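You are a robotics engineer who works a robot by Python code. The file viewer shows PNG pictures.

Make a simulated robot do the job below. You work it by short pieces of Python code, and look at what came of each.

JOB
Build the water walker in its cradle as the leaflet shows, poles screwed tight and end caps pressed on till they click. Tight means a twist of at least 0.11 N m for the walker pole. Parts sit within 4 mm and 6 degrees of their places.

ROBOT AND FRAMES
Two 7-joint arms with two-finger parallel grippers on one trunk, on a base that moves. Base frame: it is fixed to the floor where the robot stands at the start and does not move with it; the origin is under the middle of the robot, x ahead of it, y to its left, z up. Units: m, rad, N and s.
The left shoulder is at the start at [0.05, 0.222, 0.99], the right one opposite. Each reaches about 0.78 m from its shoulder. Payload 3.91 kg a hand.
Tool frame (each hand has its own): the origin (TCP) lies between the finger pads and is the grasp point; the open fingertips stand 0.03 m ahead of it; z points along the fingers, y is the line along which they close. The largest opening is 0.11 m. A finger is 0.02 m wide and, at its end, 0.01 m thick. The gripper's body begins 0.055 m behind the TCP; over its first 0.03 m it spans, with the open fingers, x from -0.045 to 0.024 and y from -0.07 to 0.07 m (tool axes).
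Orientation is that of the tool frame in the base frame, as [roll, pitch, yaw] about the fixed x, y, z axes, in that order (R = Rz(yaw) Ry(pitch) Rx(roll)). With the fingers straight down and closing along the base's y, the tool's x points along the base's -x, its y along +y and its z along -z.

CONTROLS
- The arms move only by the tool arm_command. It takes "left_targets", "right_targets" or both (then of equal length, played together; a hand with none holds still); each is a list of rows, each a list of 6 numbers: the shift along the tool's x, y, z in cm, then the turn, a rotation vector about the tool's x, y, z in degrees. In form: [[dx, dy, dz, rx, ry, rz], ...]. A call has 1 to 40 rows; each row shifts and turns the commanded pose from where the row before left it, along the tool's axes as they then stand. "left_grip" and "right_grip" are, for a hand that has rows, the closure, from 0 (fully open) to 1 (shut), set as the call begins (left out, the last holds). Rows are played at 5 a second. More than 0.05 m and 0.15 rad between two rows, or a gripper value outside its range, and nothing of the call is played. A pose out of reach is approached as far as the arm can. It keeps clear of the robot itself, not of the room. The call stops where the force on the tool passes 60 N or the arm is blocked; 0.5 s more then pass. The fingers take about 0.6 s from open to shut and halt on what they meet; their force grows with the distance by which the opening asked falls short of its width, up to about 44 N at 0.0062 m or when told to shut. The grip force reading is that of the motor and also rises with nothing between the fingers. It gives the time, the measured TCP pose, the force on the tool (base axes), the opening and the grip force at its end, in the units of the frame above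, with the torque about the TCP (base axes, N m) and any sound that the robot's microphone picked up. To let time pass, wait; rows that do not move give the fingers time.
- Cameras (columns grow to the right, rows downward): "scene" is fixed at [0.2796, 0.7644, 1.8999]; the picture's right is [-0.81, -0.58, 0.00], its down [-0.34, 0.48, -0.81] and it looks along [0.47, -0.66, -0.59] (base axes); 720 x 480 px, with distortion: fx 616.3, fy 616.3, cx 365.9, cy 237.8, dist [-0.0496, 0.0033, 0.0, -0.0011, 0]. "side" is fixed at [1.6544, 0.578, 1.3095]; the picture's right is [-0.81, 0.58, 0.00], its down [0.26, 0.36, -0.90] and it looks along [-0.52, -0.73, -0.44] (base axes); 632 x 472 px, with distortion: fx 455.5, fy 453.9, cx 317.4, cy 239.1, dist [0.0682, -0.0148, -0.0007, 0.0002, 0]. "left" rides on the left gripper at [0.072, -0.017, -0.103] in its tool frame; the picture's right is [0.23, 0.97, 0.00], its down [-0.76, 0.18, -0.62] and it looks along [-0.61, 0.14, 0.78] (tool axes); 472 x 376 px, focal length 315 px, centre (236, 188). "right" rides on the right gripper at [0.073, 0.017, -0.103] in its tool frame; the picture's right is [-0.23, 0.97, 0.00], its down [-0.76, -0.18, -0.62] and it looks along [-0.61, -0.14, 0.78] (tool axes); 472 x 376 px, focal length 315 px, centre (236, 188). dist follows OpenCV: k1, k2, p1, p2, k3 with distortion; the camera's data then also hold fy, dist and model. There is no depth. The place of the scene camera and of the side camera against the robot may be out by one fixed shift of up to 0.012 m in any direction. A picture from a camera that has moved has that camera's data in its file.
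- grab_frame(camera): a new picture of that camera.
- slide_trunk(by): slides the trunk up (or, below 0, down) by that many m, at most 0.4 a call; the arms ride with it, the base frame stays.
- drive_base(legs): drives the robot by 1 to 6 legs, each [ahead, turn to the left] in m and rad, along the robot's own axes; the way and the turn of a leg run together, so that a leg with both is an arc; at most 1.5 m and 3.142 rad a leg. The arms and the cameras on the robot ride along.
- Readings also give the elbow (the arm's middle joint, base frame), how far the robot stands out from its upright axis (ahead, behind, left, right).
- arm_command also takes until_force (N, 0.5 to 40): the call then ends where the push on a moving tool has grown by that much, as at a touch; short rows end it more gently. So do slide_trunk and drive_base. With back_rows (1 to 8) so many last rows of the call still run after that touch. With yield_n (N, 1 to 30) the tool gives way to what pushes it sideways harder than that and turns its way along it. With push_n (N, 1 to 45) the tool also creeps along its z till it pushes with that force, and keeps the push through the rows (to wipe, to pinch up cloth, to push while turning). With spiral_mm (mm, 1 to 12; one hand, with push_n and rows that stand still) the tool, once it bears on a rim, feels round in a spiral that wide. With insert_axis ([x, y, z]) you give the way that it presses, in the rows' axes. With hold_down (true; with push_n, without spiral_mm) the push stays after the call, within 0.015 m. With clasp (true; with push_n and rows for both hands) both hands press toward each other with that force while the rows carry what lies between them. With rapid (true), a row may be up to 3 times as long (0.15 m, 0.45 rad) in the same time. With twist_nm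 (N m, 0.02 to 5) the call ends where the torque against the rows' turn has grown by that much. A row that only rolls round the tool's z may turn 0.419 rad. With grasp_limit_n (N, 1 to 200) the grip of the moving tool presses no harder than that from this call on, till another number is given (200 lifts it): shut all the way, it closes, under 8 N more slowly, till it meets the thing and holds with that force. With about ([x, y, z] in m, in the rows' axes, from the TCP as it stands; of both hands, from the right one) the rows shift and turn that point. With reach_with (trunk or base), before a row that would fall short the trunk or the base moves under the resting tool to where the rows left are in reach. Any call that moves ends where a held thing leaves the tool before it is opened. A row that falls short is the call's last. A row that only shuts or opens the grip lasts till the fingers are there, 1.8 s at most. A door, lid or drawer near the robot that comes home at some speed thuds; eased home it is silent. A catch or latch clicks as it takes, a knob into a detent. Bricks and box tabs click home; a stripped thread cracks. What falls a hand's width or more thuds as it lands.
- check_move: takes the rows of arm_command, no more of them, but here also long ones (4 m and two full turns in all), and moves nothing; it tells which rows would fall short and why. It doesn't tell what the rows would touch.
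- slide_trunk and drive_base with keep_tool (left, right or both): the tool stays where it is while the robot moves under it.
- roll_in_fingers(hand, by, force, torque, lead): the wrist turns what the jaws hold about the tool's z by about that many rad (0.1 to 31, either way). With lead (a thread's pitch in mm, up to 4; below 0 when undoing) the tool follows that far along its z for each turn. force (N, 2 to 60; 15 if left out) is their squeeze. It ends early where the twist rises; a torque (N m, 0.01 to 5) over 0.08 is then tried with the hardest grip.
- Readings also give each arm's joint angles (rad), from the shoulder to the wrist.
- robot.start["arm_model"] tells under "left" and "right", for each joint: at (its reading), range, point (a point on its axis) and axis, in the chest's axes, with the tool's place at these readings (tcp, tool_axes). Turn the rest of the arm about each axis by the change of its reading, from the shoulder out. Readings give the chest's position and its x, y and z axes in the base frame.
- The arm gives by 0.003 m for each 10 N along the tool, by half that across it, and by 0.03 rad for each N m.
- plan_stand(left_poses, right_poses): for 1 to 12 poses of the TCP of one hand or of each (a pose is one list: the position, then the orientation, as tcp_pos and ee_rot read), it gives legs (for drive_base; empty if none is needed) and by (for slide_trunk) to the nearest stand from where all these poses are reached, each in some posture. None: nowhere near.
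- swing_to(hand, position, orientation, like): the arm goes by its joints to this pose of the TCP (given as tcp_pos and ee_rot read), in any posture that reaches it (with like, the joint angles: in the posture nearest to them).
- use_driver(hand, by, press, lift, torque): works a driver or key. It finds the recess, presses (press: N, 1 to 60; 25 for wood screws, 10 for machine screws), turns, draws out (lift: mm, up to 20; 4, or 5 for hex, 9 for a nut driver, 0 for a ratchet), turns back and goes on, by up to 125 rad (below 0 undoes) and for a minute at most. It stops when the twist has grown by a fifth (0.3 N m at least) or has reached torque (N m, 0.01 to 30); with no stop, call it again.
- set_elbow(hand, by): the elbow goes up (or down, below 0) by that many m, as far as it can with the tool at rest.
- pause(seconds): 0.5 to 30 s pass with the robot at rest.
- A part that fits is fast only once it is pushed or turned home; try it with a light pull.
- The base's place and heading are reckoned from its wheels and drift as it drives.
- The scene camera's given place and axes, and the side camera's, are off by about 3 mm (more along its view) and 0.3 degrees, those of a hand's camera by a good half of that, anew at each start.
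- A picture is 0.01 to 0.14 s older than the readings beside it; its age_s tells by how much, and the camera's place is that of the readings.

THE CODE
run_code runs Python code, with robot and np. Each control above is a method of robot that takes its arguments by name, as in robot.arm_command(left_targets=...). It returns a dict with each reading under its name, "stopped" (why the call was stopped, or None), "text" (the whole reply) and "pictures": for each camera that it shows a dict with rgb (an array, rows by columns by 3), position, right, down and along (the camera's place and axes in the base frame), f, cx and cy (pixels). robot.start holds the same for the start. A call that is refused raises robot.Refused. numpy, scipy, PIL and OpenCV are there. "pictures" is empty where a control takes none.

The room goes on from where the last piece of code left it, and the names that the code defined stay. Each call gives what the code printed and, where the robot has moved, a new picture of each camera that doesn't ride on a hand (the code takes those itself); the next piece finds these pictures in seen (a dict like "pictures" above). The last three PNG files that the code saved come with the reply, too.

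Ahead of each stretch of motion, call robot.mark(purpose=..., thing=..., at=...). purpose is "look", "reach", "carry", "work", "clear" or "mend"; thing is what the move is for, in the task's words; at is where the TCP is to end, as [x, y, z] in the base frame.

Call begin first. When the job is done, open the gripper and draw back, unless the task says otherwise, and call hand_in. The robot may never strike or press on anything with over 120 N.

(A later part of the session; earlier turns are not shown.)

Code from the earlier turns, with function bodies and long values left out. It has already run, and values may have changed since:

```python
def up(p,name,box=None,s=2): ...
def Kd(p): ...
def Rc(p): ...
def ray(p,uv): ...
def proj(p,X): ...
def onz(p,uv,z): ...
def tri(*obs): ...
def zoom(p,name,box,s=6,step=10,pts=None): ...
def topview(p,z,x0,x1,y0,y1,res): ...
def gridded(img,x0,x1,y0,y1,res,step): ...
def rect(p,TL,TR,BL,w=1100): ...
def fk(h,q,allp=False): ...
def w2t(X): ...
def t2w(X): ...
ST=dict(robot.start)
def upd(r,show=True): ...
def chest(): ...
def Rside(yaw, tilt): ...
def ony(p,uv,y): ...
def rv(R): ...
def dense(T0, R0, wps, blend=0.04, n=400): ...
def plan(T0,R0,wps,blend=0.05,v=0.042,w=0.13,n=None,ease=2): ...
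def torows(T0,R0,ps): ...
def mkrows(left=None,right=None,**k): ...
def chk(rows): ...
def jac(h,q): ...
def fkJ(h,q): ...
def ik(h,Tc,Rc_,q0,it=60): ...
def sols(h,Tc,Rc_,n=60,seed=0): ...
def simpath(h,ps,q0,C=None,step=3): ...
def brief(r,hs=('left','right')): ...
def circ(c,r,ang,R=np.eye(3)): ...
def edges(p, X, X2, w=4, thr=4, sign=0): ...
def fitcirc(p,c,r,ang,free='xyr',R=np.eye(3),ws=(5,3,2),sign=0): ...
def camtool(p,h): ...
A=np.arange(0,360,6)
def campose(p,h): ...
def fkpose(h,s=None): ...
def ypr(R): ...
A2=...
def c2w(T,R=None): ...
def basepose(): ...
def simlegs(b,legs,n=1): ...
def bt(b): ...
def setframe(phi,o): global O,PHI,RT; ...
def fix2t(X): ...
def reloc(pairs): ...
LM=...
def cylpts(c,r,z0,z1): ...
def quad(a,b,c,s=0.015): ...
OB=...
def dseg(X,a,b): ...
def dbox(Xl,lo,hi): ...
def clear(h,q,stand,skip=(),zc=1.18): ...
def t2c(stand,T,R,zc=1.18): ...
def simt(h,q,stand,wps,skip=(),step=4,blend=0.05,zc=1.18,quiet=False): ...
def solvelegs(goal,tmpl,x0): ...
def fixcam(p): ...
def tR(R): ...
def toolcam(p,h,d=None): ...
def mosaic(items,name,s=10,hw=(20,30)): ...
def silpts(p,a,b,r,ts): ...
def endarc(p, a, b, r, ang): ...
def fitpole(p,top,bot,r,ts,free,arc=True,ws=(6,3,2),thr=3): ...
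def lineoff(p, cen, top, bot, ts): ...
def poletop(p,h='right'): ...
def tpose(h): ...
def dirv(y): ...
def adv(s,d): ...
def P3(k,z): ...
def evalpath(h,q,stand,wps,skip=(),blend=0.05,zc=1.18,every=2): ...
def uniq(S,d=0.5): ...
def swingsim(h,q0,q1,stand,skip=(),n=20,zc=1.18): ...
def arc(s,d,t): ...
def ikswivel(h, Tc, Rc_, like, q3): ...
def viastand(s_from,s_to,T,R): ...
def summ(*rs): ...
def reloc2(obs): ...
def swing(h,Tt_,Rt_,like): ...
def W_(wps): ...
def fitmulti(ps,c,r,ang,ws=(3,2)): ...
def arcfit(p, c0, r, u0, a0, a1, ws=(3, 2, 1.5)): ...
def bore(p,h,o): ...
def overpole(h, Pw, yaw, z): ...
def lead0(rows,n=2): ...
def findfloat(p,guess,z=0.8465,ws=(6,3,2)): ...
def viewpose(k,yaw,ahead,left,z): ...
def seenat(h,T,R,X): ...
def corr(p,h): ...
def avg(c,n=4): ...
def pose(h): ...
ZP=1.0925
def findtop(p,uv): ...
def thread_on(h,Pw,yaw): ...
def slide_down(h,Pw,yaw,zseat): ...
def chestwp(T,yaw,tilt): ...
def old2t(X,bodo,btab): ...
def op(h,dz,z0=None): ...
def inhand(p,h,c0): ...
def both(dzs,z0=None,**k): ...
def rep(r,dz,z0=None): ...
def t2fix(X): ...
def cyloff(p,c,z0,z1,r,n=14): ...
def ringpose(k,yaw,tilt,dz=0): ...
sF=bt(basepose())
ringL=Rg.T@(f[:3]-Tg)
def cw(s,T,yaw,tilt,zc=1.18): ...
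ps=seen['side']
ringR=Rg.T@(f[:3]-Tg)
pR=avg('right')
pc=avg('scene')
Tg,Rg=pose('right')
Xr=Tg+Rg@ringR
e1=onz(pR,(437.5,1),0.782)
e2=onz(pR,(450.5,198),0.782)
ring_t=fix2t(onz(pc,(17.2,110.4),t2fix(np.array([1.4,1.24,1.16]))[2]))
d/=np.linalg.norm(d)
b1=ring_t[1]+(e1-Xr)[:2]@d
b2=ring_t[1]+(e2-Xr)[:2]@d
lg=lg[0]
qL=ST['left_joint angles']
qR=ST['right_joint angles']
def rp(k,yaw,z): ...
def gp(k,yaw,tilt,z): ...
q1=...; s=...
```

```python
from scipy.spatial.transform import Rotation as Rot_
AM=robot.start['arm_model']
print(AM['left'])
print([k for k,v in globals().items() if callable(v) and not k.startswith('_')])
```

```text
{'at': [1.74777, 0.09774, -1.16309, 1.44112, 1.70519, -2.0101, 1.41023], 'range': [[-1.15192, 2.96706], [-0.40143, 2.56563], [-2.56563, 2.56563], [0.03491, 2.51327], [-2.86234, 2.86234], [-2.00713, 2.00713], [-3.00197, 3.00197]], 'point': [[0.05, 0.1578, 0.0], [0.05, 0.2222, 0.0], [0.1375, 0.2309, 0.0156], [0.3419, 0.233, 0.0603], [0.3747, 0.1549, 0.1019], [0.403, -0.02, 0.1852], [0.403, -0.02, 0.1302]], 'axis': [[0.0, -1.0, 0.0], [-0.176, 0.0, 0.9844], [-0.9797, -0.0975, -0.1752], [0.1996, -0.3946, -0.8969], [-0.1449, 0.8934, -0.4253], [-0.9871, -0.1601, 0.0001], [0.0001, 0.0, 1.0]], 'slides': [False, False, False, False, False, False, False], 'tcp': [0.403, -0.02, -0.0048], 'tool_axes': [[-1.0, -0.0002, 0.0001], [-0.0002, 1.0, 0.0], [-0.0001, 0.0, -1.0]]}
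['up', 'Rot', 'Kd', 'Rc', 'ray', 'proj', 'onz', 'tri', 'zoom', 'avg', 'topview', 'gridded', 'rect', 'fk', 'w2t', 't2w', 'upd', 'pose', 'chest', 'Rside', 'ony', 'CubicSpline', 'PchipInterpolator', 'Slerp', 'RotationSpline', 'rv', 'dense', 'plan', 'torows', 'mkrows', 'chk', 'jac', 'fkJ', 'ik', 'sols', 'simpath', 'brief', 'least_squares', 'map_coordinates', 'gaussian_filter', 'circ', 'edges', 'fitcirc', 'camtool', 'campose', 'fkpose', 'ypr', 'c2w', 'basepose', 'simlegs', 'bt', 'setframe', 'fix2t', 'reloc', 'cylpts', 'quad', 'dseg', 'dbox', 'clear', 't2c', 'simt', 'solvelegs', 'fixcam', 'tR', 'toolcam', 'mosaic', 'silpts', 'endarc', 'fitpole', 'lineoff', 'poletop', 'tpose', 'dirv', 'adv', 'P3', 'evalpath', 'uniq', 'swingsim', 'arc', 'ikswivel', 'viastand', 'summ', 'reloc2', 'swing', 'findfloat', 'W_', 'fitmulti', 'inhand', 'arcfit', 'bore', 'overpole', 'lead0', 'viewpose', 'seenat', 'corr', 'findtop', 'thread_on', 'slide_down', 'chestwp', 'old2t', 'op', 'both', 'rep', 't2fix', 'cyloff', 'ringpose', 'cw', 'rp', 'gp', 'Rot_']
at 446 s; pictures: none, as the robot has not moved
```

```python
def joints(h,q,s,zc=1.18):
    m=AM[h]; Rm=np.eye(3); t=np.zeros(3); P=[]
    for i in range(7):
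        p=np.array(m['point'][i]); P.append(Rm@p+t)
        Ri=Rot_.from_rotvec(np.array(m['axis'][i])*(q[i]-m['at'][i])).as_matrix()
        t=t+Rm@(p-Ri@p); Rm=Rm@Ri
    P.append(Rm@np.array(m['tcp'])+t)
    a=np.radians(s[2]); Rz=Rot_.from_euler('z',a).as_matrix()
    return np.array(P)@Rz.T+np.array([s[0],s[1],zc])
def segd(a,b,X):
    d=b-a; u=np.clip((X-a)@d/(d@d),0,1); return np.linalg.norm(X-a-u[:,None]*d,axis=1).min()
def armclr(h,q,s,zc=1.18):
    P=joints(h,q,s,zc); out={}
    for k in (('fW','pW'),('fN','pN'),('leafW',)):
        X=np.vstack([OB[j] for j in k])
        out[k[0]]=[round(segd(P[a],P[b],X),3) for a,b in ((1,3),(3,5),(5,7))]
    return out, np.round(P[5],3), np.round(P[3],3)
import io,contextlib
def qs(*a,**k):
    with contextlib.redirect_stdout(io.StringIO()) as f: q=simt(*a,**k)
    return q,f.getvalue().strip().split('\n')[-1]
for s in (np.array([1.386,0.634,182.]),np.array([1.36,0.66,190.])):
    print('STAND',s)
    q1,_=qs('left',qL,s,[cw(s,(0.45,0.22,0),10,65),rp('W',232,1.15),rp('W',232,1.095)])
    for k,opts in (('C2',((228,90),(240,70),(250,70),(260,70),(260,65),(250,78))),('C1',((200,90),(200,70),(215,70),(230,70),(215,80)))):
      for yaw,tilt in opts:
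        q3,tx=qs('left',q1,s,[rp('W',232,1.15),(np.array([0.90,0.2,1.13]),Rside(yaw,tilt)),gp(k,yaw,tilt,0.80)])
        print(k,yaw,tilt,np.round(q3,2),armclr('left',q3,s))
```

```text
STAND [  1.386   0.634 182.   ]
C2 228 90 [ 1.23  0.69 -1.64  0.37  1.75 -1.23 -2.68] ({'fW': [np.float64(0.187), np.float64(0.069), np.float64(0.097)], 'fN': [np.float64(0.255), np.float64(0.26), np.float64(0.367)], 'leafW': [np.float64(0.5), np.float64(0.236), np.float64(0.148)]}, array([0.876, 0.109, 1.005]), array([1.122, 0.228, 1.099]))
C2 240 70 [ 1.29  0.94 -1.8   1.03  1.28 -0.97 -1.84] ({'fW': [np.float64(0.189), np.float64(0.086), np.float64(0.097)], 'fN': [np.float64(0.306), np.float64(0.285), np.float64(0.299)], 'leafW': [np.float64(0.551), np.float64(0.262), np.float64(0.15)]}, array([0.911, 0.17 , 0.993]), array([1.169, 0.175, 1.123]))
C2 250 70 [ 1.29  0.9  -1.78  0.98  1.28 -1.03 -1.69] ({'fW': [np.float64(0.186), np.float64(0.092), np.float64(0.099)], 'fN': [np.float64(0.299), np.float64(0.278), np.float64(0.297)], 'leafW': [np.float64(0.541), np.float64(0.253), np.float64(0.15)]}, array([0.9  , 0.175, 0.993]), array([1.16 , 0.184, 1.119]))
C2 260 70 [ 1.28  0.85 -1.77  0.9   1.29 -1.1  -1.55] ({'fW': [np.float64(0.184), np.float64(0.099), np.float64(0.102)], 'fN': [np.float64(0.29), np.float64(0.272), np.float64(0.297)], 'leafW': [np.float64(0.531), np.float64(0.243), np.float64(0.149)]}, array([0.888, 0.178, 0.993]), array([1.149, 0.193, 1.115]))
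C2 260 65 [ 1.28  0.85 -1.8   0.96  1.18 -1.11 -1.44] ({'fW': [np.float64(0.184), np.float64(0.108), np.float64(0.103)], 'fN': [np.float64(0.29), np.float64(0.263), np.float64(0.281)], 'leafW': [np.float64(0.531), np.float64(0.243), np.float64(0.149)]}, array([0.891, 0.194, 0.986]), array([1.149, 0.193, 1.115]))
C2 250 78 [ 1.27  0.86 -1.73  0.82  1.48 -1.08 -1.91] ({'fW': [np.float64(0.185), np.float64(0.079), np.float64(0.098)], 'fN': [np.float64(0.292), np.float64(0.287), np.float64(0.324)], 'leafW': [np.float64(0.533), np.float64(0.248), np.float64(0.149)]}, array([0.891, 0.149, 1.001]), array([1.153, 0.191, 1.115]))
C1 200 90 [ 1.3   0.75 -1.73  0.99  1.59 -1.18 -2.57] ({'fW': [np.float64(0.185), np.float64(0.146), np.float64(0.204)], 'fN': [np.float64(0.27), np.float64(0.221), np.float64(0.238)], 'leafW': [np.float64(0.514), np.float64(0.232), np.float64(0.143)]}, array([0.865, 0.252, 1.005]), array([1.129, 0.214, 1.115]))
C1 200 70 [ 1.33  0.93 -1.85  1.4   1.16 -0.87 -2.13] ({'fW': [np.float64(0.189), np.float64(0.148), np.float64(0.199)], 'fN': [np.float64(0.305), np.float64(0.192), np.float64(0.192)], 'leafW': [np.float64(0.55), np.float64(0.283), np.float64(0.148)]}, array([0.931, 0.276, 0.993]), array([1.165, 0.177, 1.129]))
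C1 215 70 [ 1.33  0.88 -1.84  1.38  1.11 -0.97 -1.83] ({'fW': [np.float64(0.186), np.float64(0.155), np.float64(0.205)], 'fN': [np.float64(0.297), np.float64(0.178), np.float64(0.178)], 'leafW': [np.float64(0.541), np.float64(0.277), np.float64(0.147)]}, array([0.922, 0.292, 0.993]), array([1.155, 0.186, 1.126]))
C1 230 70 [ 1.33  0.83 -1.83  1.34  1.11 -1.07 -1.57] ({'fW': [np.float64(0.185), np.float64(0.162), np.float64(0.208)], 'fN': [np.float64(0.287), np.float64(0.17), np.float64(0.17)], 'leafW': [np.float64(0.529), np.float64(0.267), np.float64(0.146)]}, array([0.91 , 0.306, 0.993]), array([1.143, 0.197, 1.123]))
C1 215 80 [ 1.32  0.83 -1.79  1.22  1.38 -1.05 -2.08] ({'fW': [np.float64(0.185), np.float64(0.149), np.float64(0.205)], 'fN': [np.float64(0.288), np.float64(0.205), np.float64(0.207)], 'leafW': [np.float64(0.53), np.float64(0.256), np.float64(0.145)]}, array([0.894, 0.272, 1.002]), array([1.144, 0.196, 1.123]))
STAND [  1.36   0.66 190.  ]
C2 228 90 [ 1.24  0.42 -1.67  0.03  1.8  -1.26 -2.89] ({'fW': [np.float64(0.226), np.float64(0.082), np.float64(0.09)], 'fN': [np.float64(0.202), np.float64(0.202), np.float64(0.356)], 'leafW': [np.float64(0.485), np.float64(0.246), np.float64(0.159)]}, array([0.888, 0.116, 1.006]), array([1.107, 0.284, 1.088]))
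C2 240 70 [ 1.28  0.78 -1.75  0.91  1.29 -0.97 -1.97] ({'fW': [np.float64(0.205), np.float64(0.094), np.float64(0.097)], 'fN': [np.float64(0.292), np.float64(0.274), np.float64(0.299)], 'leafW': [np.float64(0.549), np.float64(0.262), np.float64(0.15)]}, array([0.911, 0.17 , 0.993]), array([1.172, 0.202, 1.112]))
C2 250 70 [ 1.28  0.74 -1.75  0.84  1.28 -1.04 -1.81] ({'fW': [np.float64(0.204), np.float64(0.101), np.float64(0.099)], 'fN': [np.float64(0.283), np.float64(0.266), np.float64(0.297)], 'leafW': [np.float64(0.539), np.float64(0.253), np.float64(0.15)]}, array([0.9  , 0.175, 0.993]), array([1.162, 0.212, 1.109]))
C2 260 70 [ 1.27  0.68 -1.73  0.76  1.29 -1.1  -1.68] ({'fW': [np.float64(0.203), np.float64(0.109), np.float64(0.102)], 'fN': [np.float64(0.27), np.float64(0.256), np.float64(0.297)], 'leafW': [np.float64(0.528), np.float64(0.243), np.float64(0.149)]}, array([0.888, 0.178, 0.993]), array([1.15 , 0.223, 1.105]))
C2 260 65 [ 1.28  0.69 -1.77  0.83  1.18 -1.09 -1.55] ({'fW': [np.float64(0.203), np.float64(0.118), np.float64(0.103)], 'fN': [np.float64(0.273), np.float64(0.25), np.float64(0.281)], 'leafW': [np.float64(0.53), np.float64(0.243), np.float64(0.149)]}, array([0.891, 0.194, 0.986]), array([1.152, 0.221, 1.106]))
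C2 250 78 [ 1.26  0.67 -1.68  0.65  1.47 -1.09 -2.05] ({'fW': [np.float64(0.203), np.float64(0.089), np.float64(0.098)], 'fN': [np.float64(0.269), np.float64(0.266), np.float64(0.324)], 'leafW': [np.float64(0.527), np.float64(0.248), np.float64(0.149)]}, array([0.891, 0.149, 1.001]), array([1.15 , 0.224, 1.104]))
C1 200 90 [ 1.29  0.61 -1.7   0.89  1.57 -1.21 -2.67] ({'fW': [np.float64(0.205), np.float64(0.16), np.float64(0.204)], 'fN': [np.float64(0.253), np.float64(0.211), np.float64(0.238)], 'leafW': [np.float64(0.516), np.float64(0.232), np.float64(0.143)]}, array([0.865, 0.252, 1.005]), array([1.134, 0.239, 1.108]))
C1 200 70 [ 1.31  0.81 -1.8   1.33  1.18 -0.88 -2.24] ({'fW': [np.float64(0.207), np.float64(0.161), np.float64(0.199)], 'fN': [np.float64(0.298), np.float64(0.192), np.float64(0.192)], 'leafW': [np.float64(0.557), np.float64(0.283), np.float64(0.148)]}, array([0.931, 0.276, 0.993]), array([1.177, 0.196, 1.119]))
C1 215 70 [ 1.32  0.77 -1.81  1.32  1.12 -0.97 -1.93] ({'fW': [np.float64(0.205), np.float64(0.169), np.float64(0.205)], 'fN': [np.float64(0.289), np.float64(0.178), np.float64(0.178)], 'leafW': [np.float64(0.548), np.float64(0.277), np.float64(0.147)]}, array([0.922, 0.292, 0.993]), array([1.167, 0.205, 1.118]))
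C1 230 70 [ 1.32  0.71 -1.81  1.27  1.11 -1.07 -1.66] ({'fW': [np.float64(0.203), np.float64(0.176), np.float64(0.208)], 'fN': [np.float64(0.279), np.float64(0.17), np.float64(0.17)], 'leafW': [np.float64(0.537), np.float64(0.267), np.float64(0.146)]}, array([0.91 , 0.306, 0.993]), array([1.155, 0.216, 1.116]))
C1 215 80 [ 1.31  0.71 -1.75  1.14  1.38 -1.06 -2.18] ({'fW': [np.float64(0.203), np.float64(0.161), np.float64(0.205)], 'fN': [np.float64(0.277), np.float64(0.202), np.float64(0.207)], 'leafW': [np.float64(0.535), np.float64(0.256), np.float64(0.145)]}, array([0.894, 0.272, 1.002]), array([1.154, 0.217, 1.115]))
at 446 s; pictures: none, as the robot has not moved
```

```python
sF2=np.array([1.375,0.635,185.])
lg=solvelegs(sF2,lambda x:[[x[0],x[1]],[0.36,x[2]]],[0.8,-0.1,-1.5])[0]
lg=[[float(a),float(b)] for a,b in lg]
robot.mark(purpose='carry',thing='black ring',at=[float(x) for x in t2w(P3('N',1.095))])
r=robot.drive_base(legs=lg); upd(r,False); brief(r); print(r['stopped'], r.get('cut short'))
print(bt(basepose()))
pL=avg('left'); pR=avg('right')
up(pL,'L.png'); up(pR,'R.png')
for nm,p in (('L',pL),('R',pR)):
    for k,X in [(k,LM[k]) for k in ('bp1','bp2','bp3','BLD','sp2','sp3','C1','C2')]+[('N',P3('N',ZP)),('W',P3('W',ZP))]:
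        print(nm,k,np.round(proj(p,t2w(X))*2,1))
```

```text
[[0.81, -0.043], [0.36, -1.52]] [[1.591, 0.88, -87.898], [1.375, 0.635, -175.0]]
t: 454.3
left_tcp_pos: [1.6989, -1.0179, 1.1779]
left_ee_rot: [-3.137, -0.438, -2.867]
left_contact_force: [0.5, 0.2, -0.3]
left_moment: [0.03, 0.0, 0.02]
left_grip_width: 0.0498
left_grasp_force: 28.8
left_joint angles: [2.004, 0.892, -1.501, 1.932, 1.559, -1.7, -1.951]
left_elbow: [1.9374, -1.2162, 1.2677]
right_tcp_pos: [1.676, -0.5998, 1.1791]
right_ee_rot: [-3.14, -0.435, -3.121]
right_contact_force: [0.2, -0.6, -0.5]
right_moment: [0.0, -0.02, 0.0]
right_grip_width: 0.0501
right_grasp_force: 28.5
right_joint angles: [2.361, 0.876, -1.892, 2.021, 1.74, -1.466, -1.963]
right_elbow: [1.8747, -0.3367, 1.3203]
robot x, y, heading: [2.1251, -0.7549, -3.032]
stands out: [0.492, 0.293, 0.504, 0.505]
chest position: [2.1247, -0.7526, 1.1798]
cut short: leg 2
None leg 2
[   1.3893    0.633  -172.2069]
L bp1 [[1202.4  602.7]]
L bp2 [[1129.9  558.6]]
L bp3 [[1134.7  679.8]]
L BLD [[1525.   835.7]]
L sp2 [[1129.   417.7]]
L sp3 [[1045.1  362.5]]
L C1 [[370.9  51.1]]
L C2 [[175.2 -50.3]]
L N [[722.5 518.1]]
L W [[-660.7 -210.4]]
R bp1 [[1205.6   76.4]]
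R bp2 [[1018.1  107.7]]
R bp3 [[1186.8  234.5]]
R BLD [[1713.4  115.6]]
R sp2 [[844.9 -32.7]]
R sp3 [[672.3   3.4]]
R C1 [[-89.  260.2]]
R C2 [[-224.   297.7]]
R N [[-151.6  533. ]]
R W [[-891.1  614.1]]
at 454 s; pictures: scene, side, L.png, R.png
```

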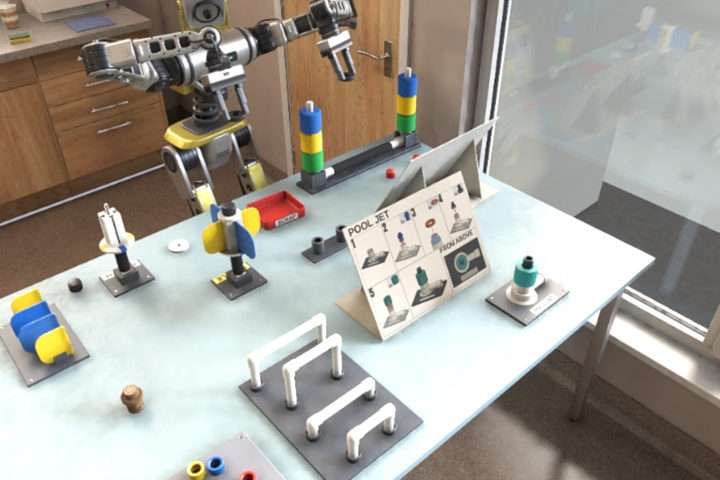

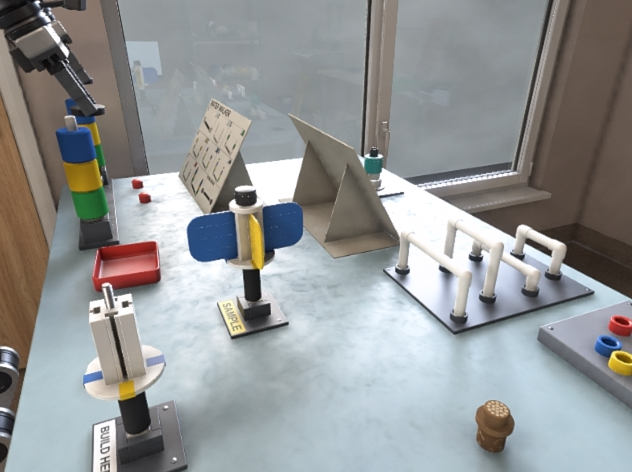

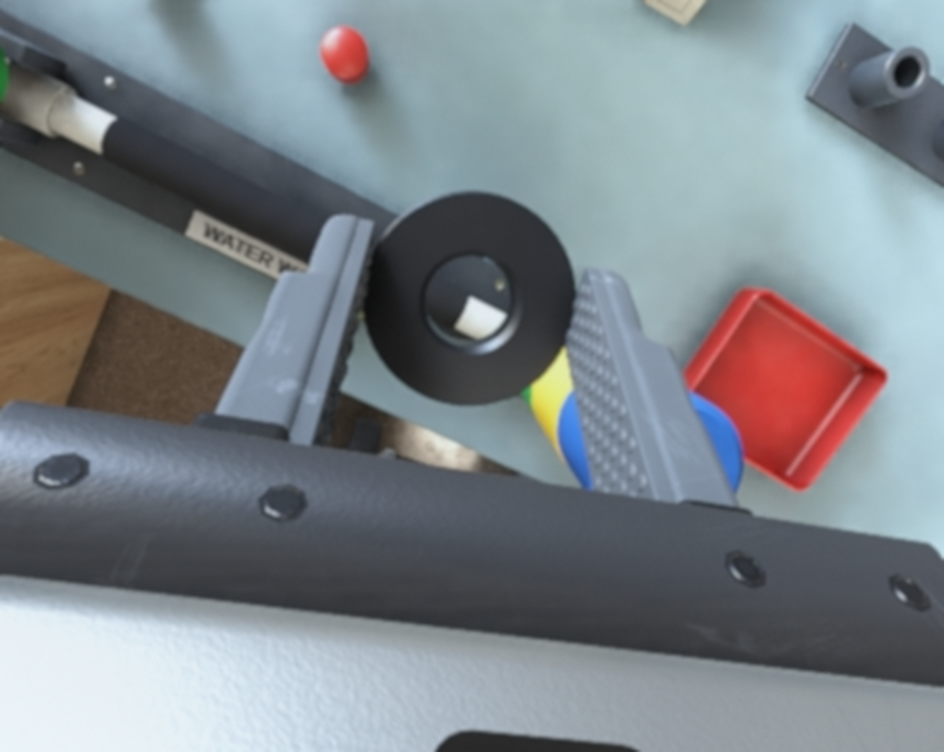

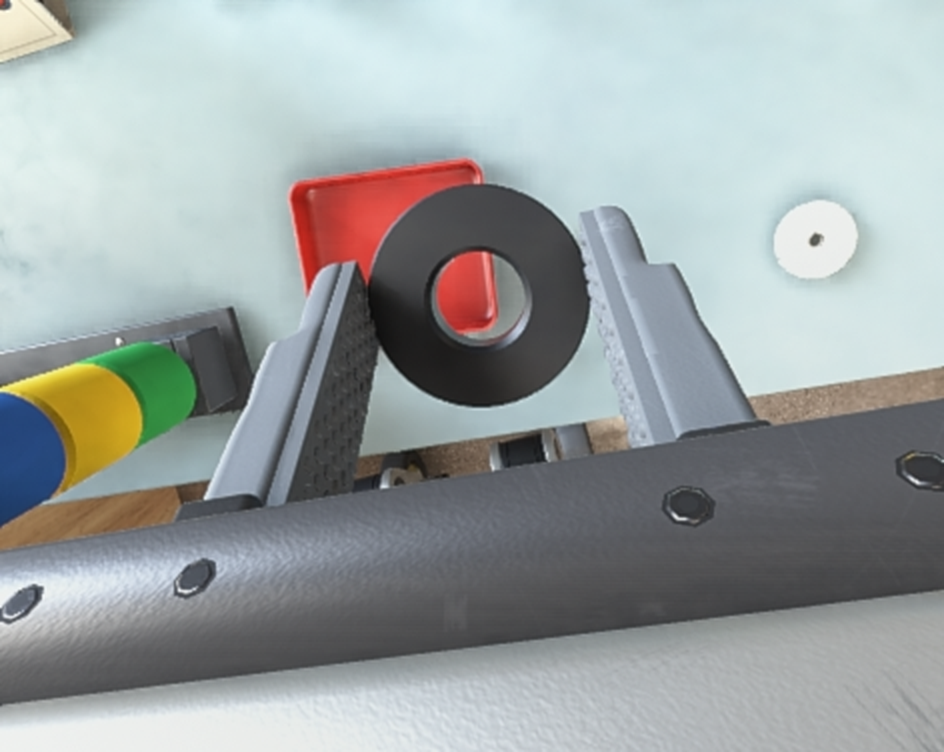

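```python
reloc2([(pL,(172.5,27),P3('C1',0.795)),(pL,(454,35),P3('P2',0.83))])
def stackpts(k): return np.vstack([circ(P3(k,z),0.035,A) for z in (0.853,0.923,0.993,1.063)])
zoom(pR,'R.png',(0,140,160,280),6,20,pts=proj(pR,t2w(stackpts('N'))))
zoom(pL,'L.png',(240,150,400,270),6,20,pts=proj(pL,t2w(stackpts('N'))))
pc=avg('scene'); pts=[]
for h,rg in (('left',ringL),('right',ringR)):
    Tg,Rg=pose(h); X=w2t(Tg+Rg@rg); pts.append(proj(pc,t2fix(circ(X,0.025,A[::4]))))
zoom(pc,'C.png',(215,55,425,135),5,20,pts=np.vstack(pts+[proj(pc,t2fix(P3(k,ZP))) for k in 'NW']))
```

```text
res [-0.9  0.   1.   0.2] shift [-0.0026  0.0014  0.0357] base [   1.3918    0.6316 -174.2503]
at 454 s; pictures: R.png, L.png, C.png
```

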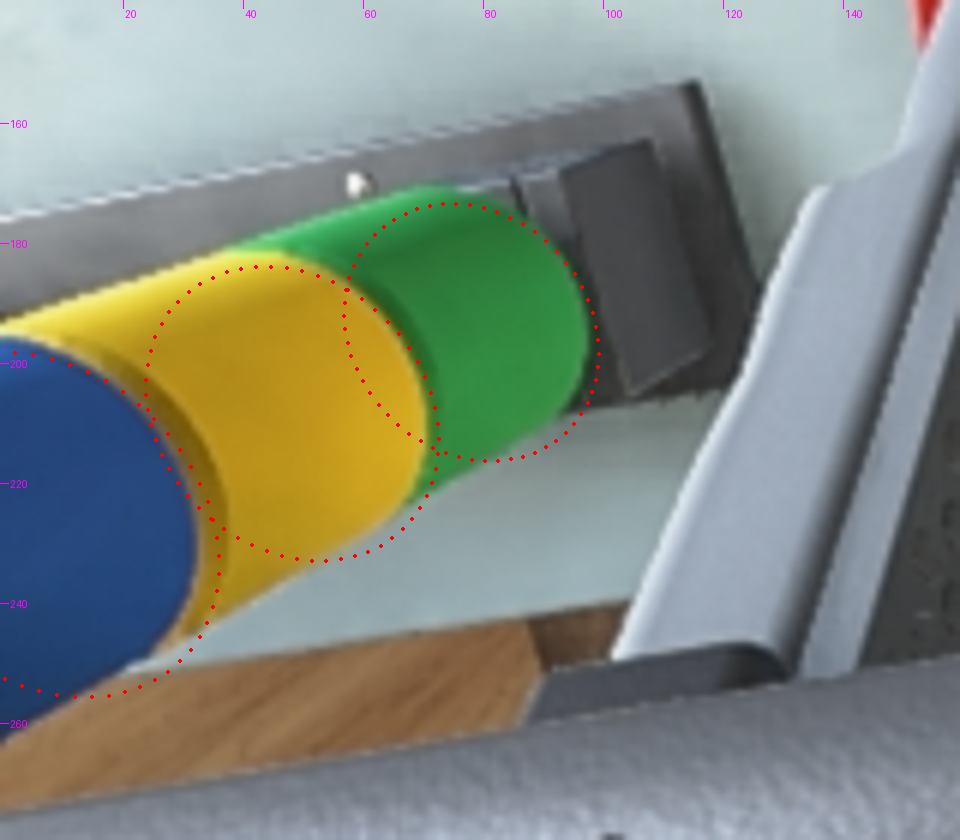

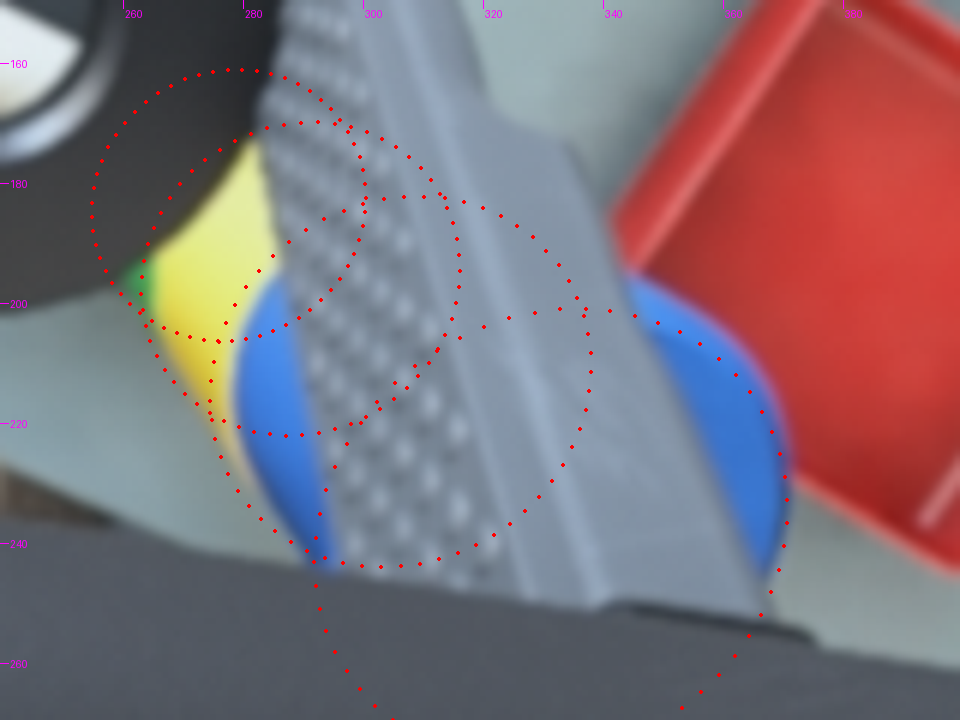

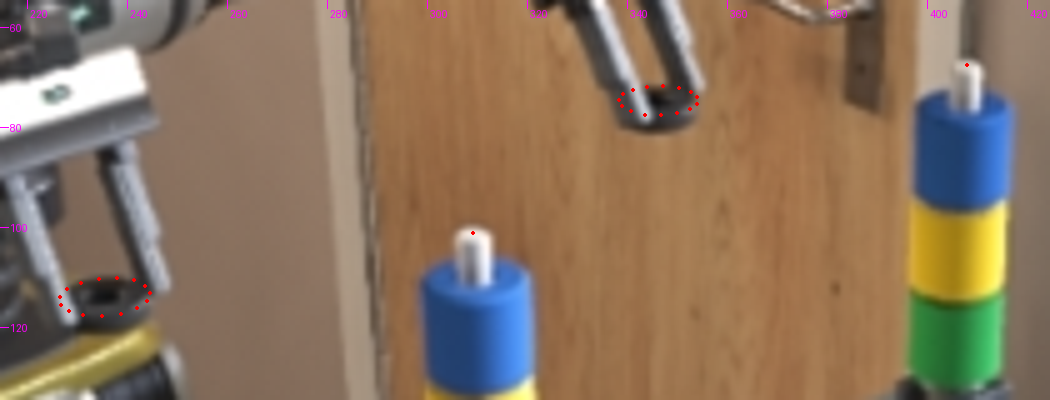

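```python
YW,YN=228,214
def ringat(h,c,yaw):
    R=Rside(yaw,65); rg=ringL if h=='left' else ringR
    return (np.array(c,float)-R@rg,R)
cW=P3('W',0)+np.array([-0.002,0,0]); cN=P3('N',0)+np.array([-0.002,0,0])
Z=lambda z:np.array([0,0,z])
zh=ZP+0.012+0.008
wl=[ringat('left',cW+Z(zh+0.025),YW),ringat('left',cW+Z(zh),YW)]
wr=[ringat('right',cN+Z(zh+0.025),YN),ringat('right',cN+Z(zh),YN)]
rows=mkrows(left=W_(wl),right=W_(wr),blend=0.02,v=0.035)
robot.mark(purpose='carry',thing='black ring',at=[float(x) for x in t2w(ringat('right',cN+Z(1.075),YN)[0])])
if chk(rows):
    r=robot.arm_command(**rows); upd(r,False); brief(r); print(r['stopped'])
    pL=avg('left',6); pR=avg('right',6)
    zoom(pL,'L.png',(160,80,310,230),6,10,pts=proj(pL,t2w(np.vstack([circ(cW+Z(ZP-0.002),0.01065,A),circ(cW+Z(1.061),0.035,A)]))))
    zoom(pR,'R.png',(160,80,310,230),6,10,pts=proj(pR,t2w(np.vstack([circ(cN+Z(ZP-0.002),0.01065,A),circ(cN+Z(1.061),0.035,A)]))))
```

```text
12 rows: every row is in reach
t: 457.1
left_tcp_pos: [1.7323, -1.3331, 1.1331]
left_ee_rot: [-3.134, -0.439, -2.296]
left_contact_force: [0.1, 0.8, -1.0]
left_moment: [0.02, 0.02, -0.01]
left_grip_width: 0.0498
left_grasp_force: 27.9
left_joint angles: [1.911, 1.368, -1.559, 1.546, 1.285, -1.646, -2.29]
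left_elbow: [2.0547, -1.2752, 1.2056]
right_tcp_pos: [1.733, -0.8937, 1.1291]
right_ee_rot: [3.139, -0.438, -2.543]
right_contact_force: [0.1, -0.6, 0.1]
right_moment: [-0.02, 0.03, 0.02]
right_grip_width: 0.0501
right_grasp_force: 28.5
right_joint angles: [2.145, 0.075, -1.742, 1.693, 1.731, -1.196, -2.002]
right_elbow: [1.799, -0.5646, 1.3355]
left joints allow a turn about the tool's z of: [0.698, -5.236]
right joints allow a turn about the tool's z of: [5.411, -0.873]
robot x, y, heading: [2.125, -0.7549, -3.032]
stands out: [0.492, 0.293, 0.582, 0.293]
chest position: [2.1246, -0.7527, 1.1798]
None
at 457 s; pictures: scene, side, L.png, R.png
```

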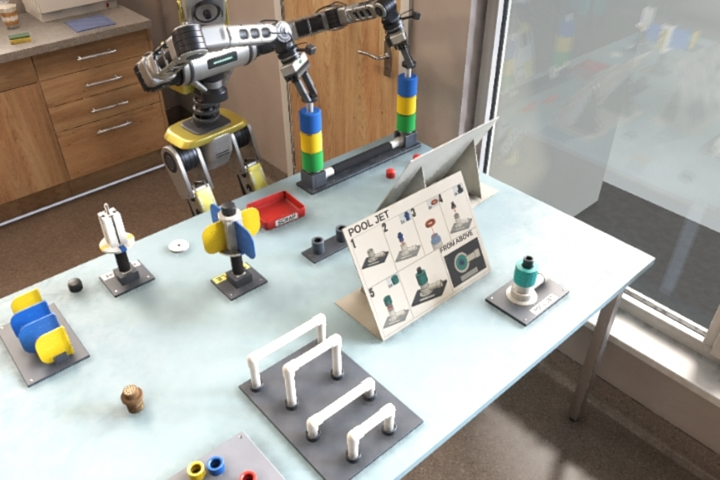

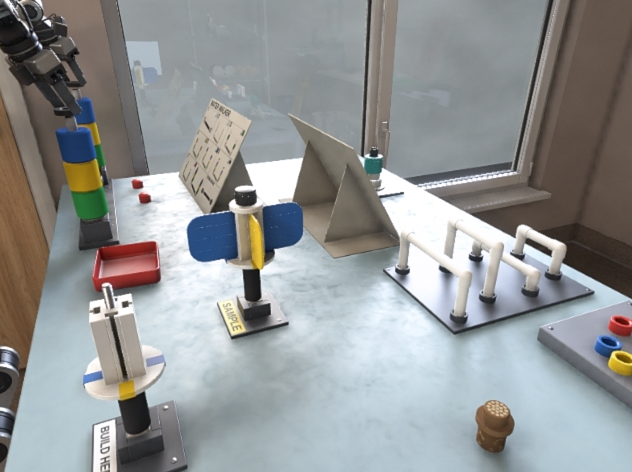

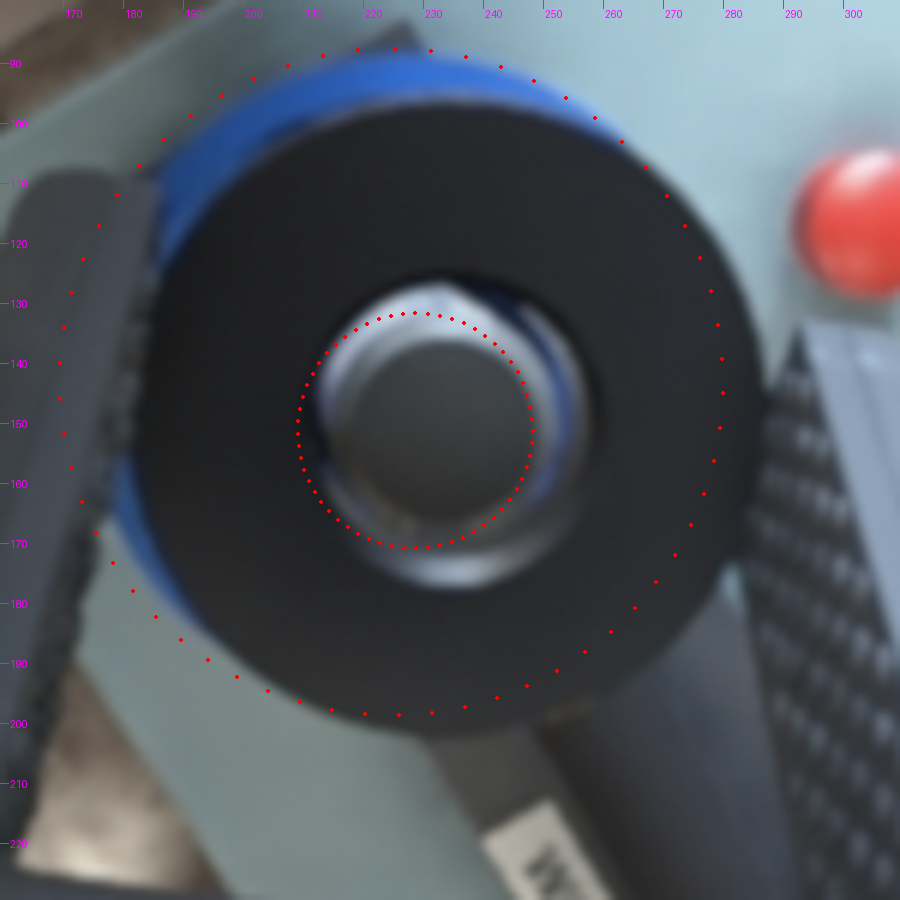

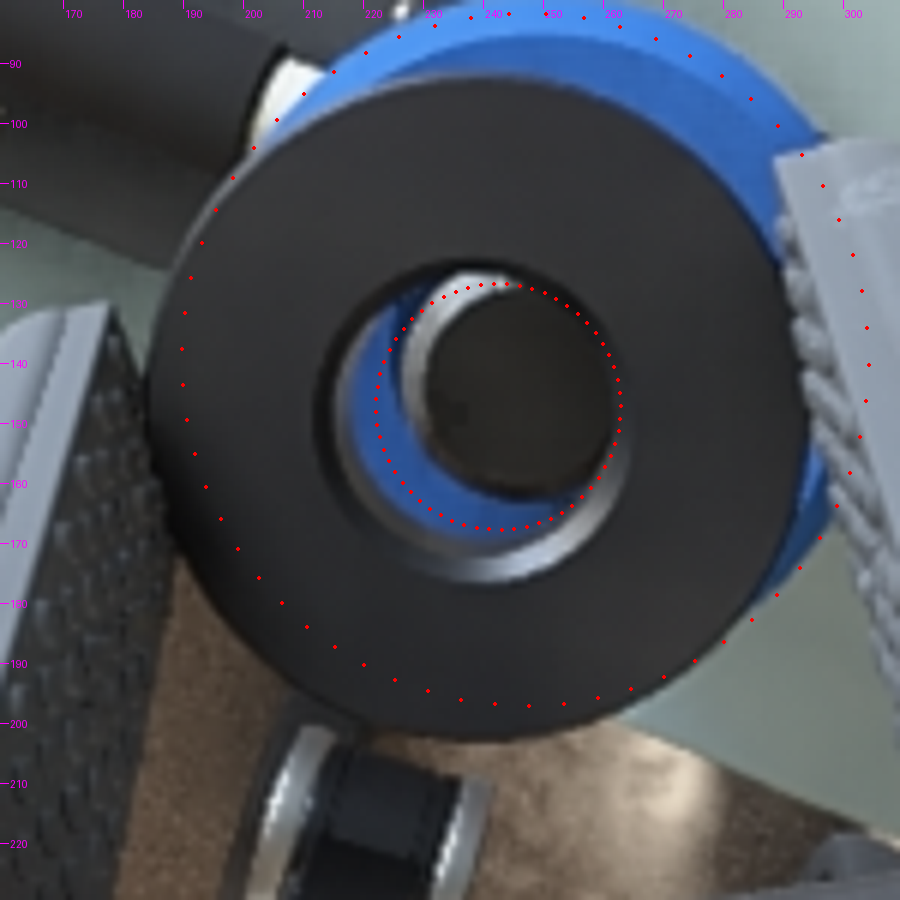

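```python
def imgang(p,c,r,a0,a1):
    uv=proj(p,circ(c,r,A2)); u0=proj(p,c)[0]
    an=np.degrees(np.arctan2(-(uv[:,1]-u0[1]),uv[:,0]-u0[0]))
    return A2[((an-a0)%360)<=((a1-a0)%360)]
A2=np.linspace(0,2*np.pi,120,endpoint=False)
out={}
for h,p,uv,(a0,a1) in (('left',pL,(232.5,151.5),(-10,170)),('right',pR,(246.5,143.5),(95,200))):
    c0=onz(p,uv,ZP)
    ang=imgang(p,c0,0.0084,a0,a1)
    f1=fitcirc(p,c0,0.0084,ang,free='xy',ws=(2.5,2,1.5))
    f2=fitcirc(p,c0,0.0084,ang,ws=(2.5,2,1.5))
    Tg,Rg=pose(h); rg=ringL if h=='left' else ringR
    fr=fitcirc(p,Tg+Rg@rg,0.0253,imgang(p,Tg+Rg@rg,0.0253,200,160),ws=(3,2,1.5))
    fb=fitcirc(p,Tg+Rg@rg,0.0122,A,ws=(2,1.5))
    print(h,w2t(f1[0][:3]),f1[1:],w2t(f2[0][:3]),f2[0][3],'ring',w2t(Tg+Rg@rg),w2t(fr[0][:3]),fr[0][3],w2t(fb[0][:3]),fb[0][3])
    out[h]=f1[0][:3]
    zoom(p,h[0].upper()+'.png',(175,85,300,210),7,10,pts=proj(p,np.vstack([circ(f1[0][:3],0.0084,A),circ(f1[0][:3]-Z(0.002),0.0104,A),circ(f1[0][:3]-Z(0.032),0.035,A),circ(Tg+Rg@rg,0.0253,A),circ(Tg+Rg@rg,0.0122,A)])))
ps=avg('side'); zoom(ps,'S.png',(45,70,115,145),12,5)
```

```text
Traceback (most recent call last):
  File "code118", line 10, in <module>
    f1=fitcirc(p,c0,0.0084,ang,free='xy',ws=(2.5,2,1.5))
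  File "code12", line 20, in fitcirc
    E,nn,ok=edges(p,circ(x[:3],x[3],ang,R),circ(x[:3],x[3],ang+1,R),w,sign=sign)
            ~~~~~^^^^^^^^^^^^^^^^^^^^^^^^^^^^^^^^^^^^^^^^^^^^^^^^^^^^^^^^^^^^^^^
  File "code12", line 8, in edges
    a=proj(p,X);b=proj(p,X2);t=b-a;t/=np.linalg.norm(t,axis=1)[:,None];nn=np.stack([-t[:,1],t[:,0]],1)
  File "code2", line 15, in proj
    return cv2.projectPoints(Xc,np.zeros(3),np.zeros(3),K,d)[0][:,0]
           ~~~~~~~~~~~~~~~~~~~~~~~~~~~~~~~~~~~~~~~~~~~~~~~~~~~~^^^^^
TypeError: 'NoneType' object is not subscriptable
at 457 s; pictures: none, as the robot has not moved
```

```python
A2=np.arange(0,360,3.)
out={}
for h,p,uv,(a0,a1) in (('left',pL,(232.5,151.5),(-10,170)),('right',pR,(246.5,143.5),(95,200))):
    c0=onz(p,uv,ZP)
    ang=imgang(p,c0,0.0084,a0,a1)
    f1=fitcirc(p,c0,0.0084,ang,free='xy',ws=(2.5,2,1.5))
    f2=fitcirc(p,c0,0.0084,ang,ws=(2.5,2,1.5))
    Tg,Rg=pose(h); rg=ringL if h=='left' else ringR
    fr=fitcirc(p,Tg+Rg@rg,0.0253,imgang(p,Tg+Rg@rg,0.0253,200,160),ws=(3,2,1.5))
    fb=fitcirc(p,Tg+Rg@rg,0.0122,A,ws=(2,1.5))
    print(h,w2t(f1[0][:3]),f1[1:],w2t(f2[0][:3]),f2[0][3],'ring',w2t(Tg+Rg@rg),w2t(fr[0][:3]),fr[0][3],w2t(fb[0][:3]),fb[0][3])
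    out[h]=f1[0][:3]
    zoom(p,h[0].upper()+'.png',(175,85,300,210),7,10,pts=proj(p,np.vstack([circ(f1[0][:3],0.0084,A),circ(f1[0][:3]-Z(0.002),0.0104,A),circ(f1[0][:3]-Z(0.032),0.035,A),circ(Tg+Rg@rg,0.0253,A),circ(Tg+Rg@rg,0.0122,A)])))
ps=avg('side'); zoom(ps,'S.png',(45,70,115,145),12,5)
```

```text
left [0.9899 0.052  1.0925] (0.09, 60) [0.9899 0.052  1.0925] 0.008395864938218034 ring [0.9895 0.0488 1.1126] [0.9895 0.0491 1.1126] 0.02525569949193489 [0.9898 0.0495 1.1126] 0.0117886152140232
right [0.9911 0.4929 1.0925] (0.1, 35) [0.9911 0.4929 1.0925] 0.008413420639861344 ring [0.9926 0.4906 1.1107] [0.9928 0.491  1.1107] 0.02546999680598764 [0.9928 0.4908 1.1107] 0.012378958981518182
at 457 s; pictures: L.png, R.png, S.png
```

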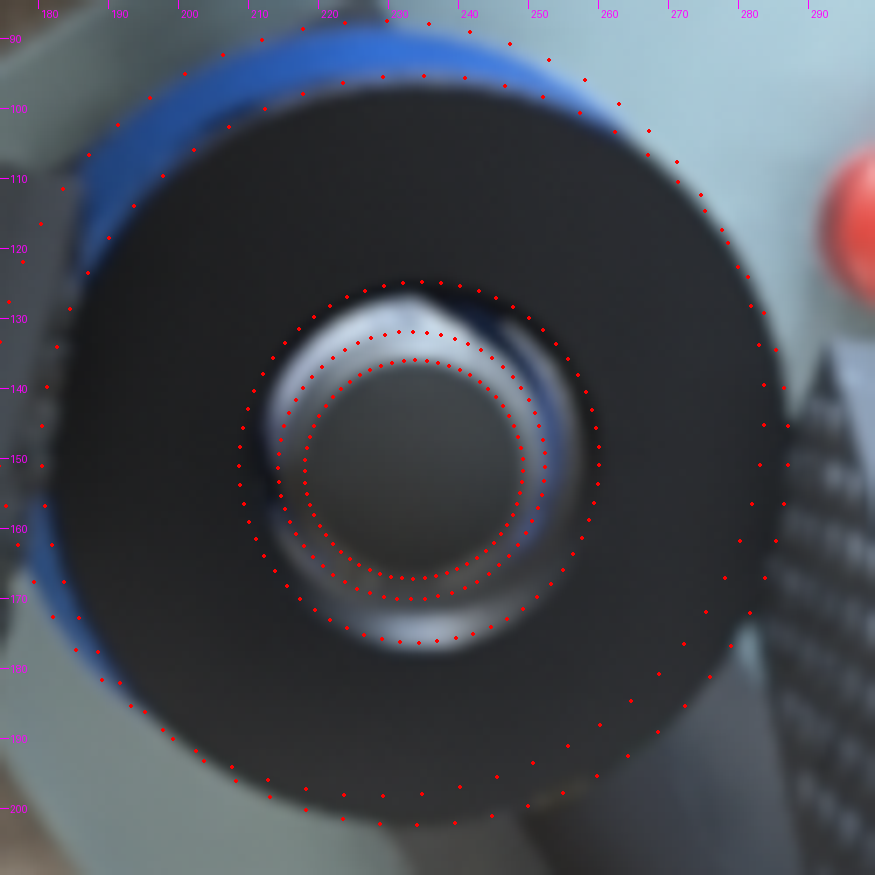

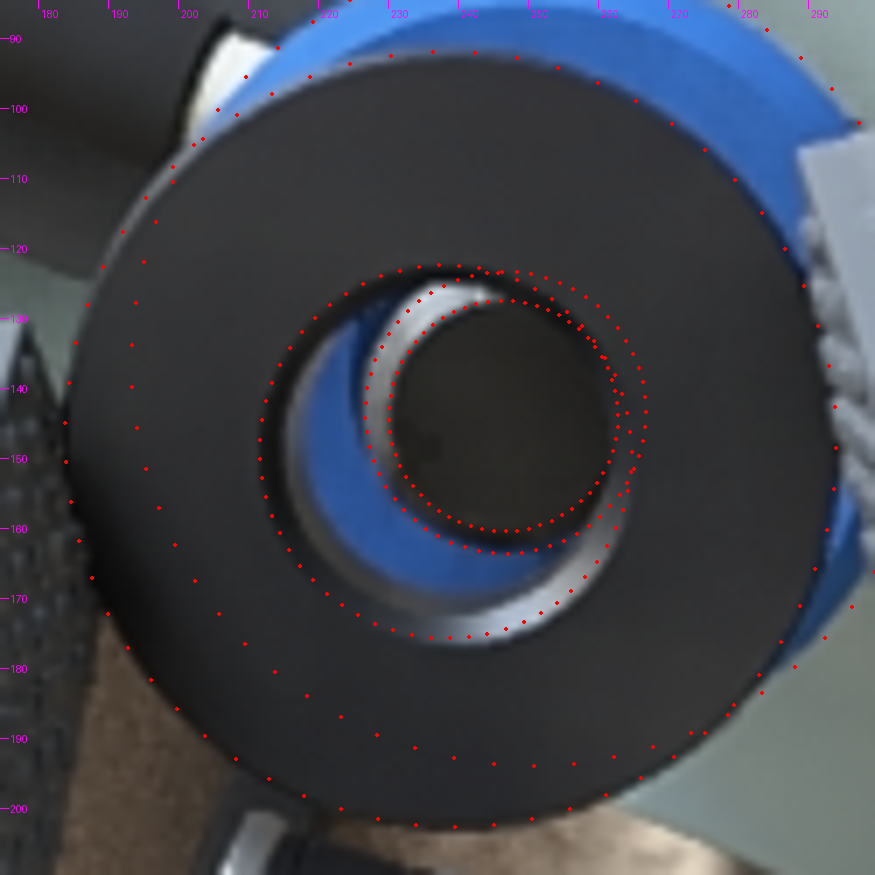

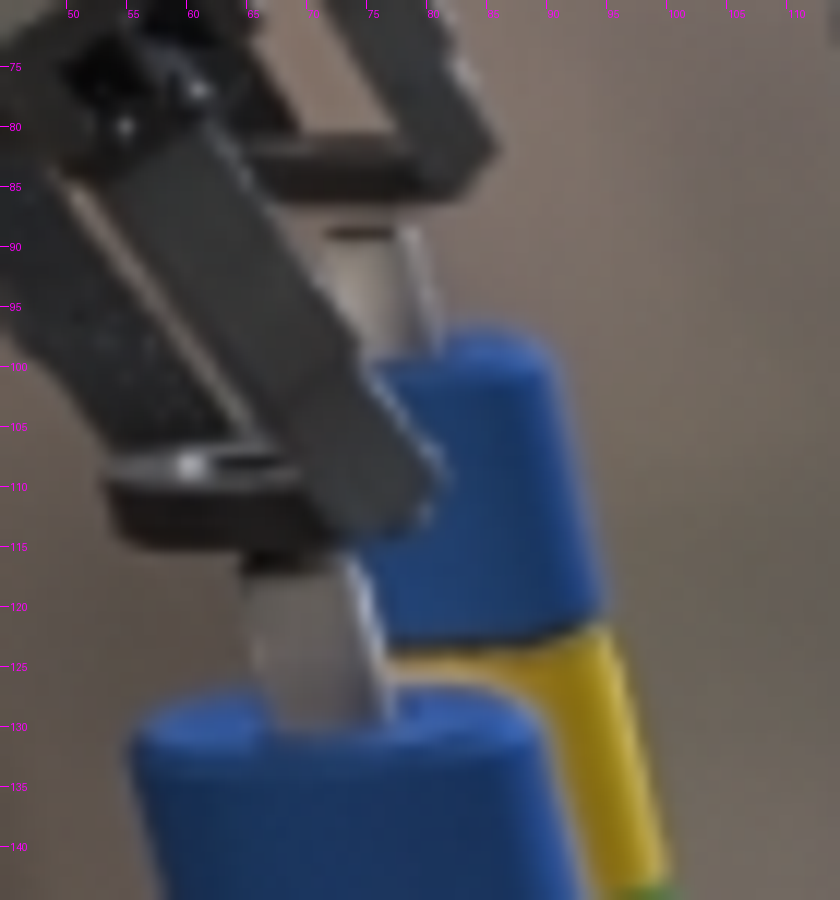

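```python
for h,p in (('left',pL),('right',pR)):
    Tg,Rg=pose(h); rg=ringL if h=='left' else ringR
    fr=fitcirc(p,Tg+Rg@rg,0.0253,imgang(p,Tg+Rg@rg,0.0253,200,160),ws=(3,2,1.5))[0]
    if h=='left': ringL=Rg.T@(fr[:3]-Tg)
    else: ringR=Rg.T@(fr[:3]-Tg)
cW=w2t(out['left'])*[1,1,0]; cN=w2t(out['right'])*[1,1,0]
def lin(h,wp,n):
    T0,R0=pose(h); (T1,R1),=W_([wp])
    rvv=Rot_.from_matrix(R0.T@R1).as_rotvec()
    return torows(T0,R0,[(T0+(T1-T0)*(i+1)/n,R0@Rot_.from_rotvec(rvv*(i+1)/n).as_matrix()) for i in range(n)])
zz=ZP+0.011+0.002
rl=lin('left',ringat('left',cW+Z(zz),YW),3); rr=lin('right',ringat('right',cN+Z(zz),YN),3)
print(np.round(rl,2),np.round(rr,2))
r=robot.arm_command(left_targets=rl,right_targets=rr,until_force=5); upd(r,False); brief(r); print(r['stopped'])
pL=avg('left',6); pR=avg('right',6)
def ringoff(h,p,c,arc=(0,180)):
    c0=t2w(c+Z(ZP)); f1=fitcirc(p,c0,0.0084,imgang(p,c0,0.0084,*arc),free='xy',ws=(2.5,2,1.5))
    Tg,Rg=pose(h); rg=ringL if h=='left' else ringR
    fr=fitcirc(p,Tg+Rg@rg,0.0253,imgang(p,Tg+Rg@rg,0.0253,200,160),ws=(3,2,1.5))[0]
    print(h,'pole',w2t(f1[0][:3]),f1[1:],'ring',w2t(fr[:3]),'off',np.round((w2t(f1[0][:3])-w2t(fr[:3]))*1000,1))
    zoom(p,h[0].upper()+'.png',(175,85,300,210),7,10,pts=proj(p,np.vstack([circ(f1[0][:3],0.0084,A),circ(Tg+Rg@rg,0.0253,A)])))
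    return w2t(f1[0][:3])*[1,1,0]
cW2=ringoff('left',pL,cW); cN2=ringoff('right',pR,cN)
```

```text
[[-0.18  0.05  0.18 -0.14 -0.02  0.02]
 [-0.18  0.05  0.18 -0.14 -0.02  0.02]
 [-0.18  0.05  0.18 -0.14 -0.02  0.02]] [[-0.06  0.09  0.16  0.07 -0.02 -0.06]
 [-0.06  0.09  0.16  0.07 -0.02 -0.06]
 [-0.06  0.09  0.16  0.07 -0.02 -0.06]]
t: 458.1
left_tcp_pos: [1.7327, -1.3276, 1.1277]
left_ee_rot: [3.139, -0.436, -2.3]
left_contact_force: [-0.2, 0.2, 0.7]
left_moment: [-0.01, -0.03, 0.02]
left_grip_width: 0.0498
left_grasp_force: 28.6
left_joint angles: [1.897, 1.384, -1.56, 1.571, 1.29, -1.625, -2.279]
left_elbow: [2.0583, -1.2743, 1.2028]
right_tcp_pos: [1.7316, -0.8916, 1.1247]
right_ee_rot: [-3.134, -0.434, -2.538]
right_contact_force: [-0.1, -0.2, 0.4]
right_moment: [-0.01, -0.03, 0.02]
right_grip_width: 0.0501
right_grasp_force: 28.3
right_joint angles: [2.135, 0.089, -1.744, 1.707, 1.724, -1.185, -2.007]
right_elbow: [1.7961, -0.5578, 1.3386]
left joints allow a turn about the tool's z of: [0.698, -5.236]
right joints allow a turn about the tool's z of: [5.411, -0.873]
robot x, y, heading: [2.125, -0.7549, -3.032]
stands out: [0.49, 0.293, 0.58, 0.293]
chest position: [2.1246, -0.7527, 1.1798]
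None
left pole [0.9892 0.0507 1.0925] (0.34, 59) ring [0.9915 0.0534 1.1057] off [ -2.4  -2.7 -13.2]
right pole [0.9893 0.4924 1.0925] (0.31, 53) ring [0.9908 0.4927 1.1053] off [ -1.4  -0.3 -12.8]
at 458 s; pictures: scene, side, L.png, R.png
```

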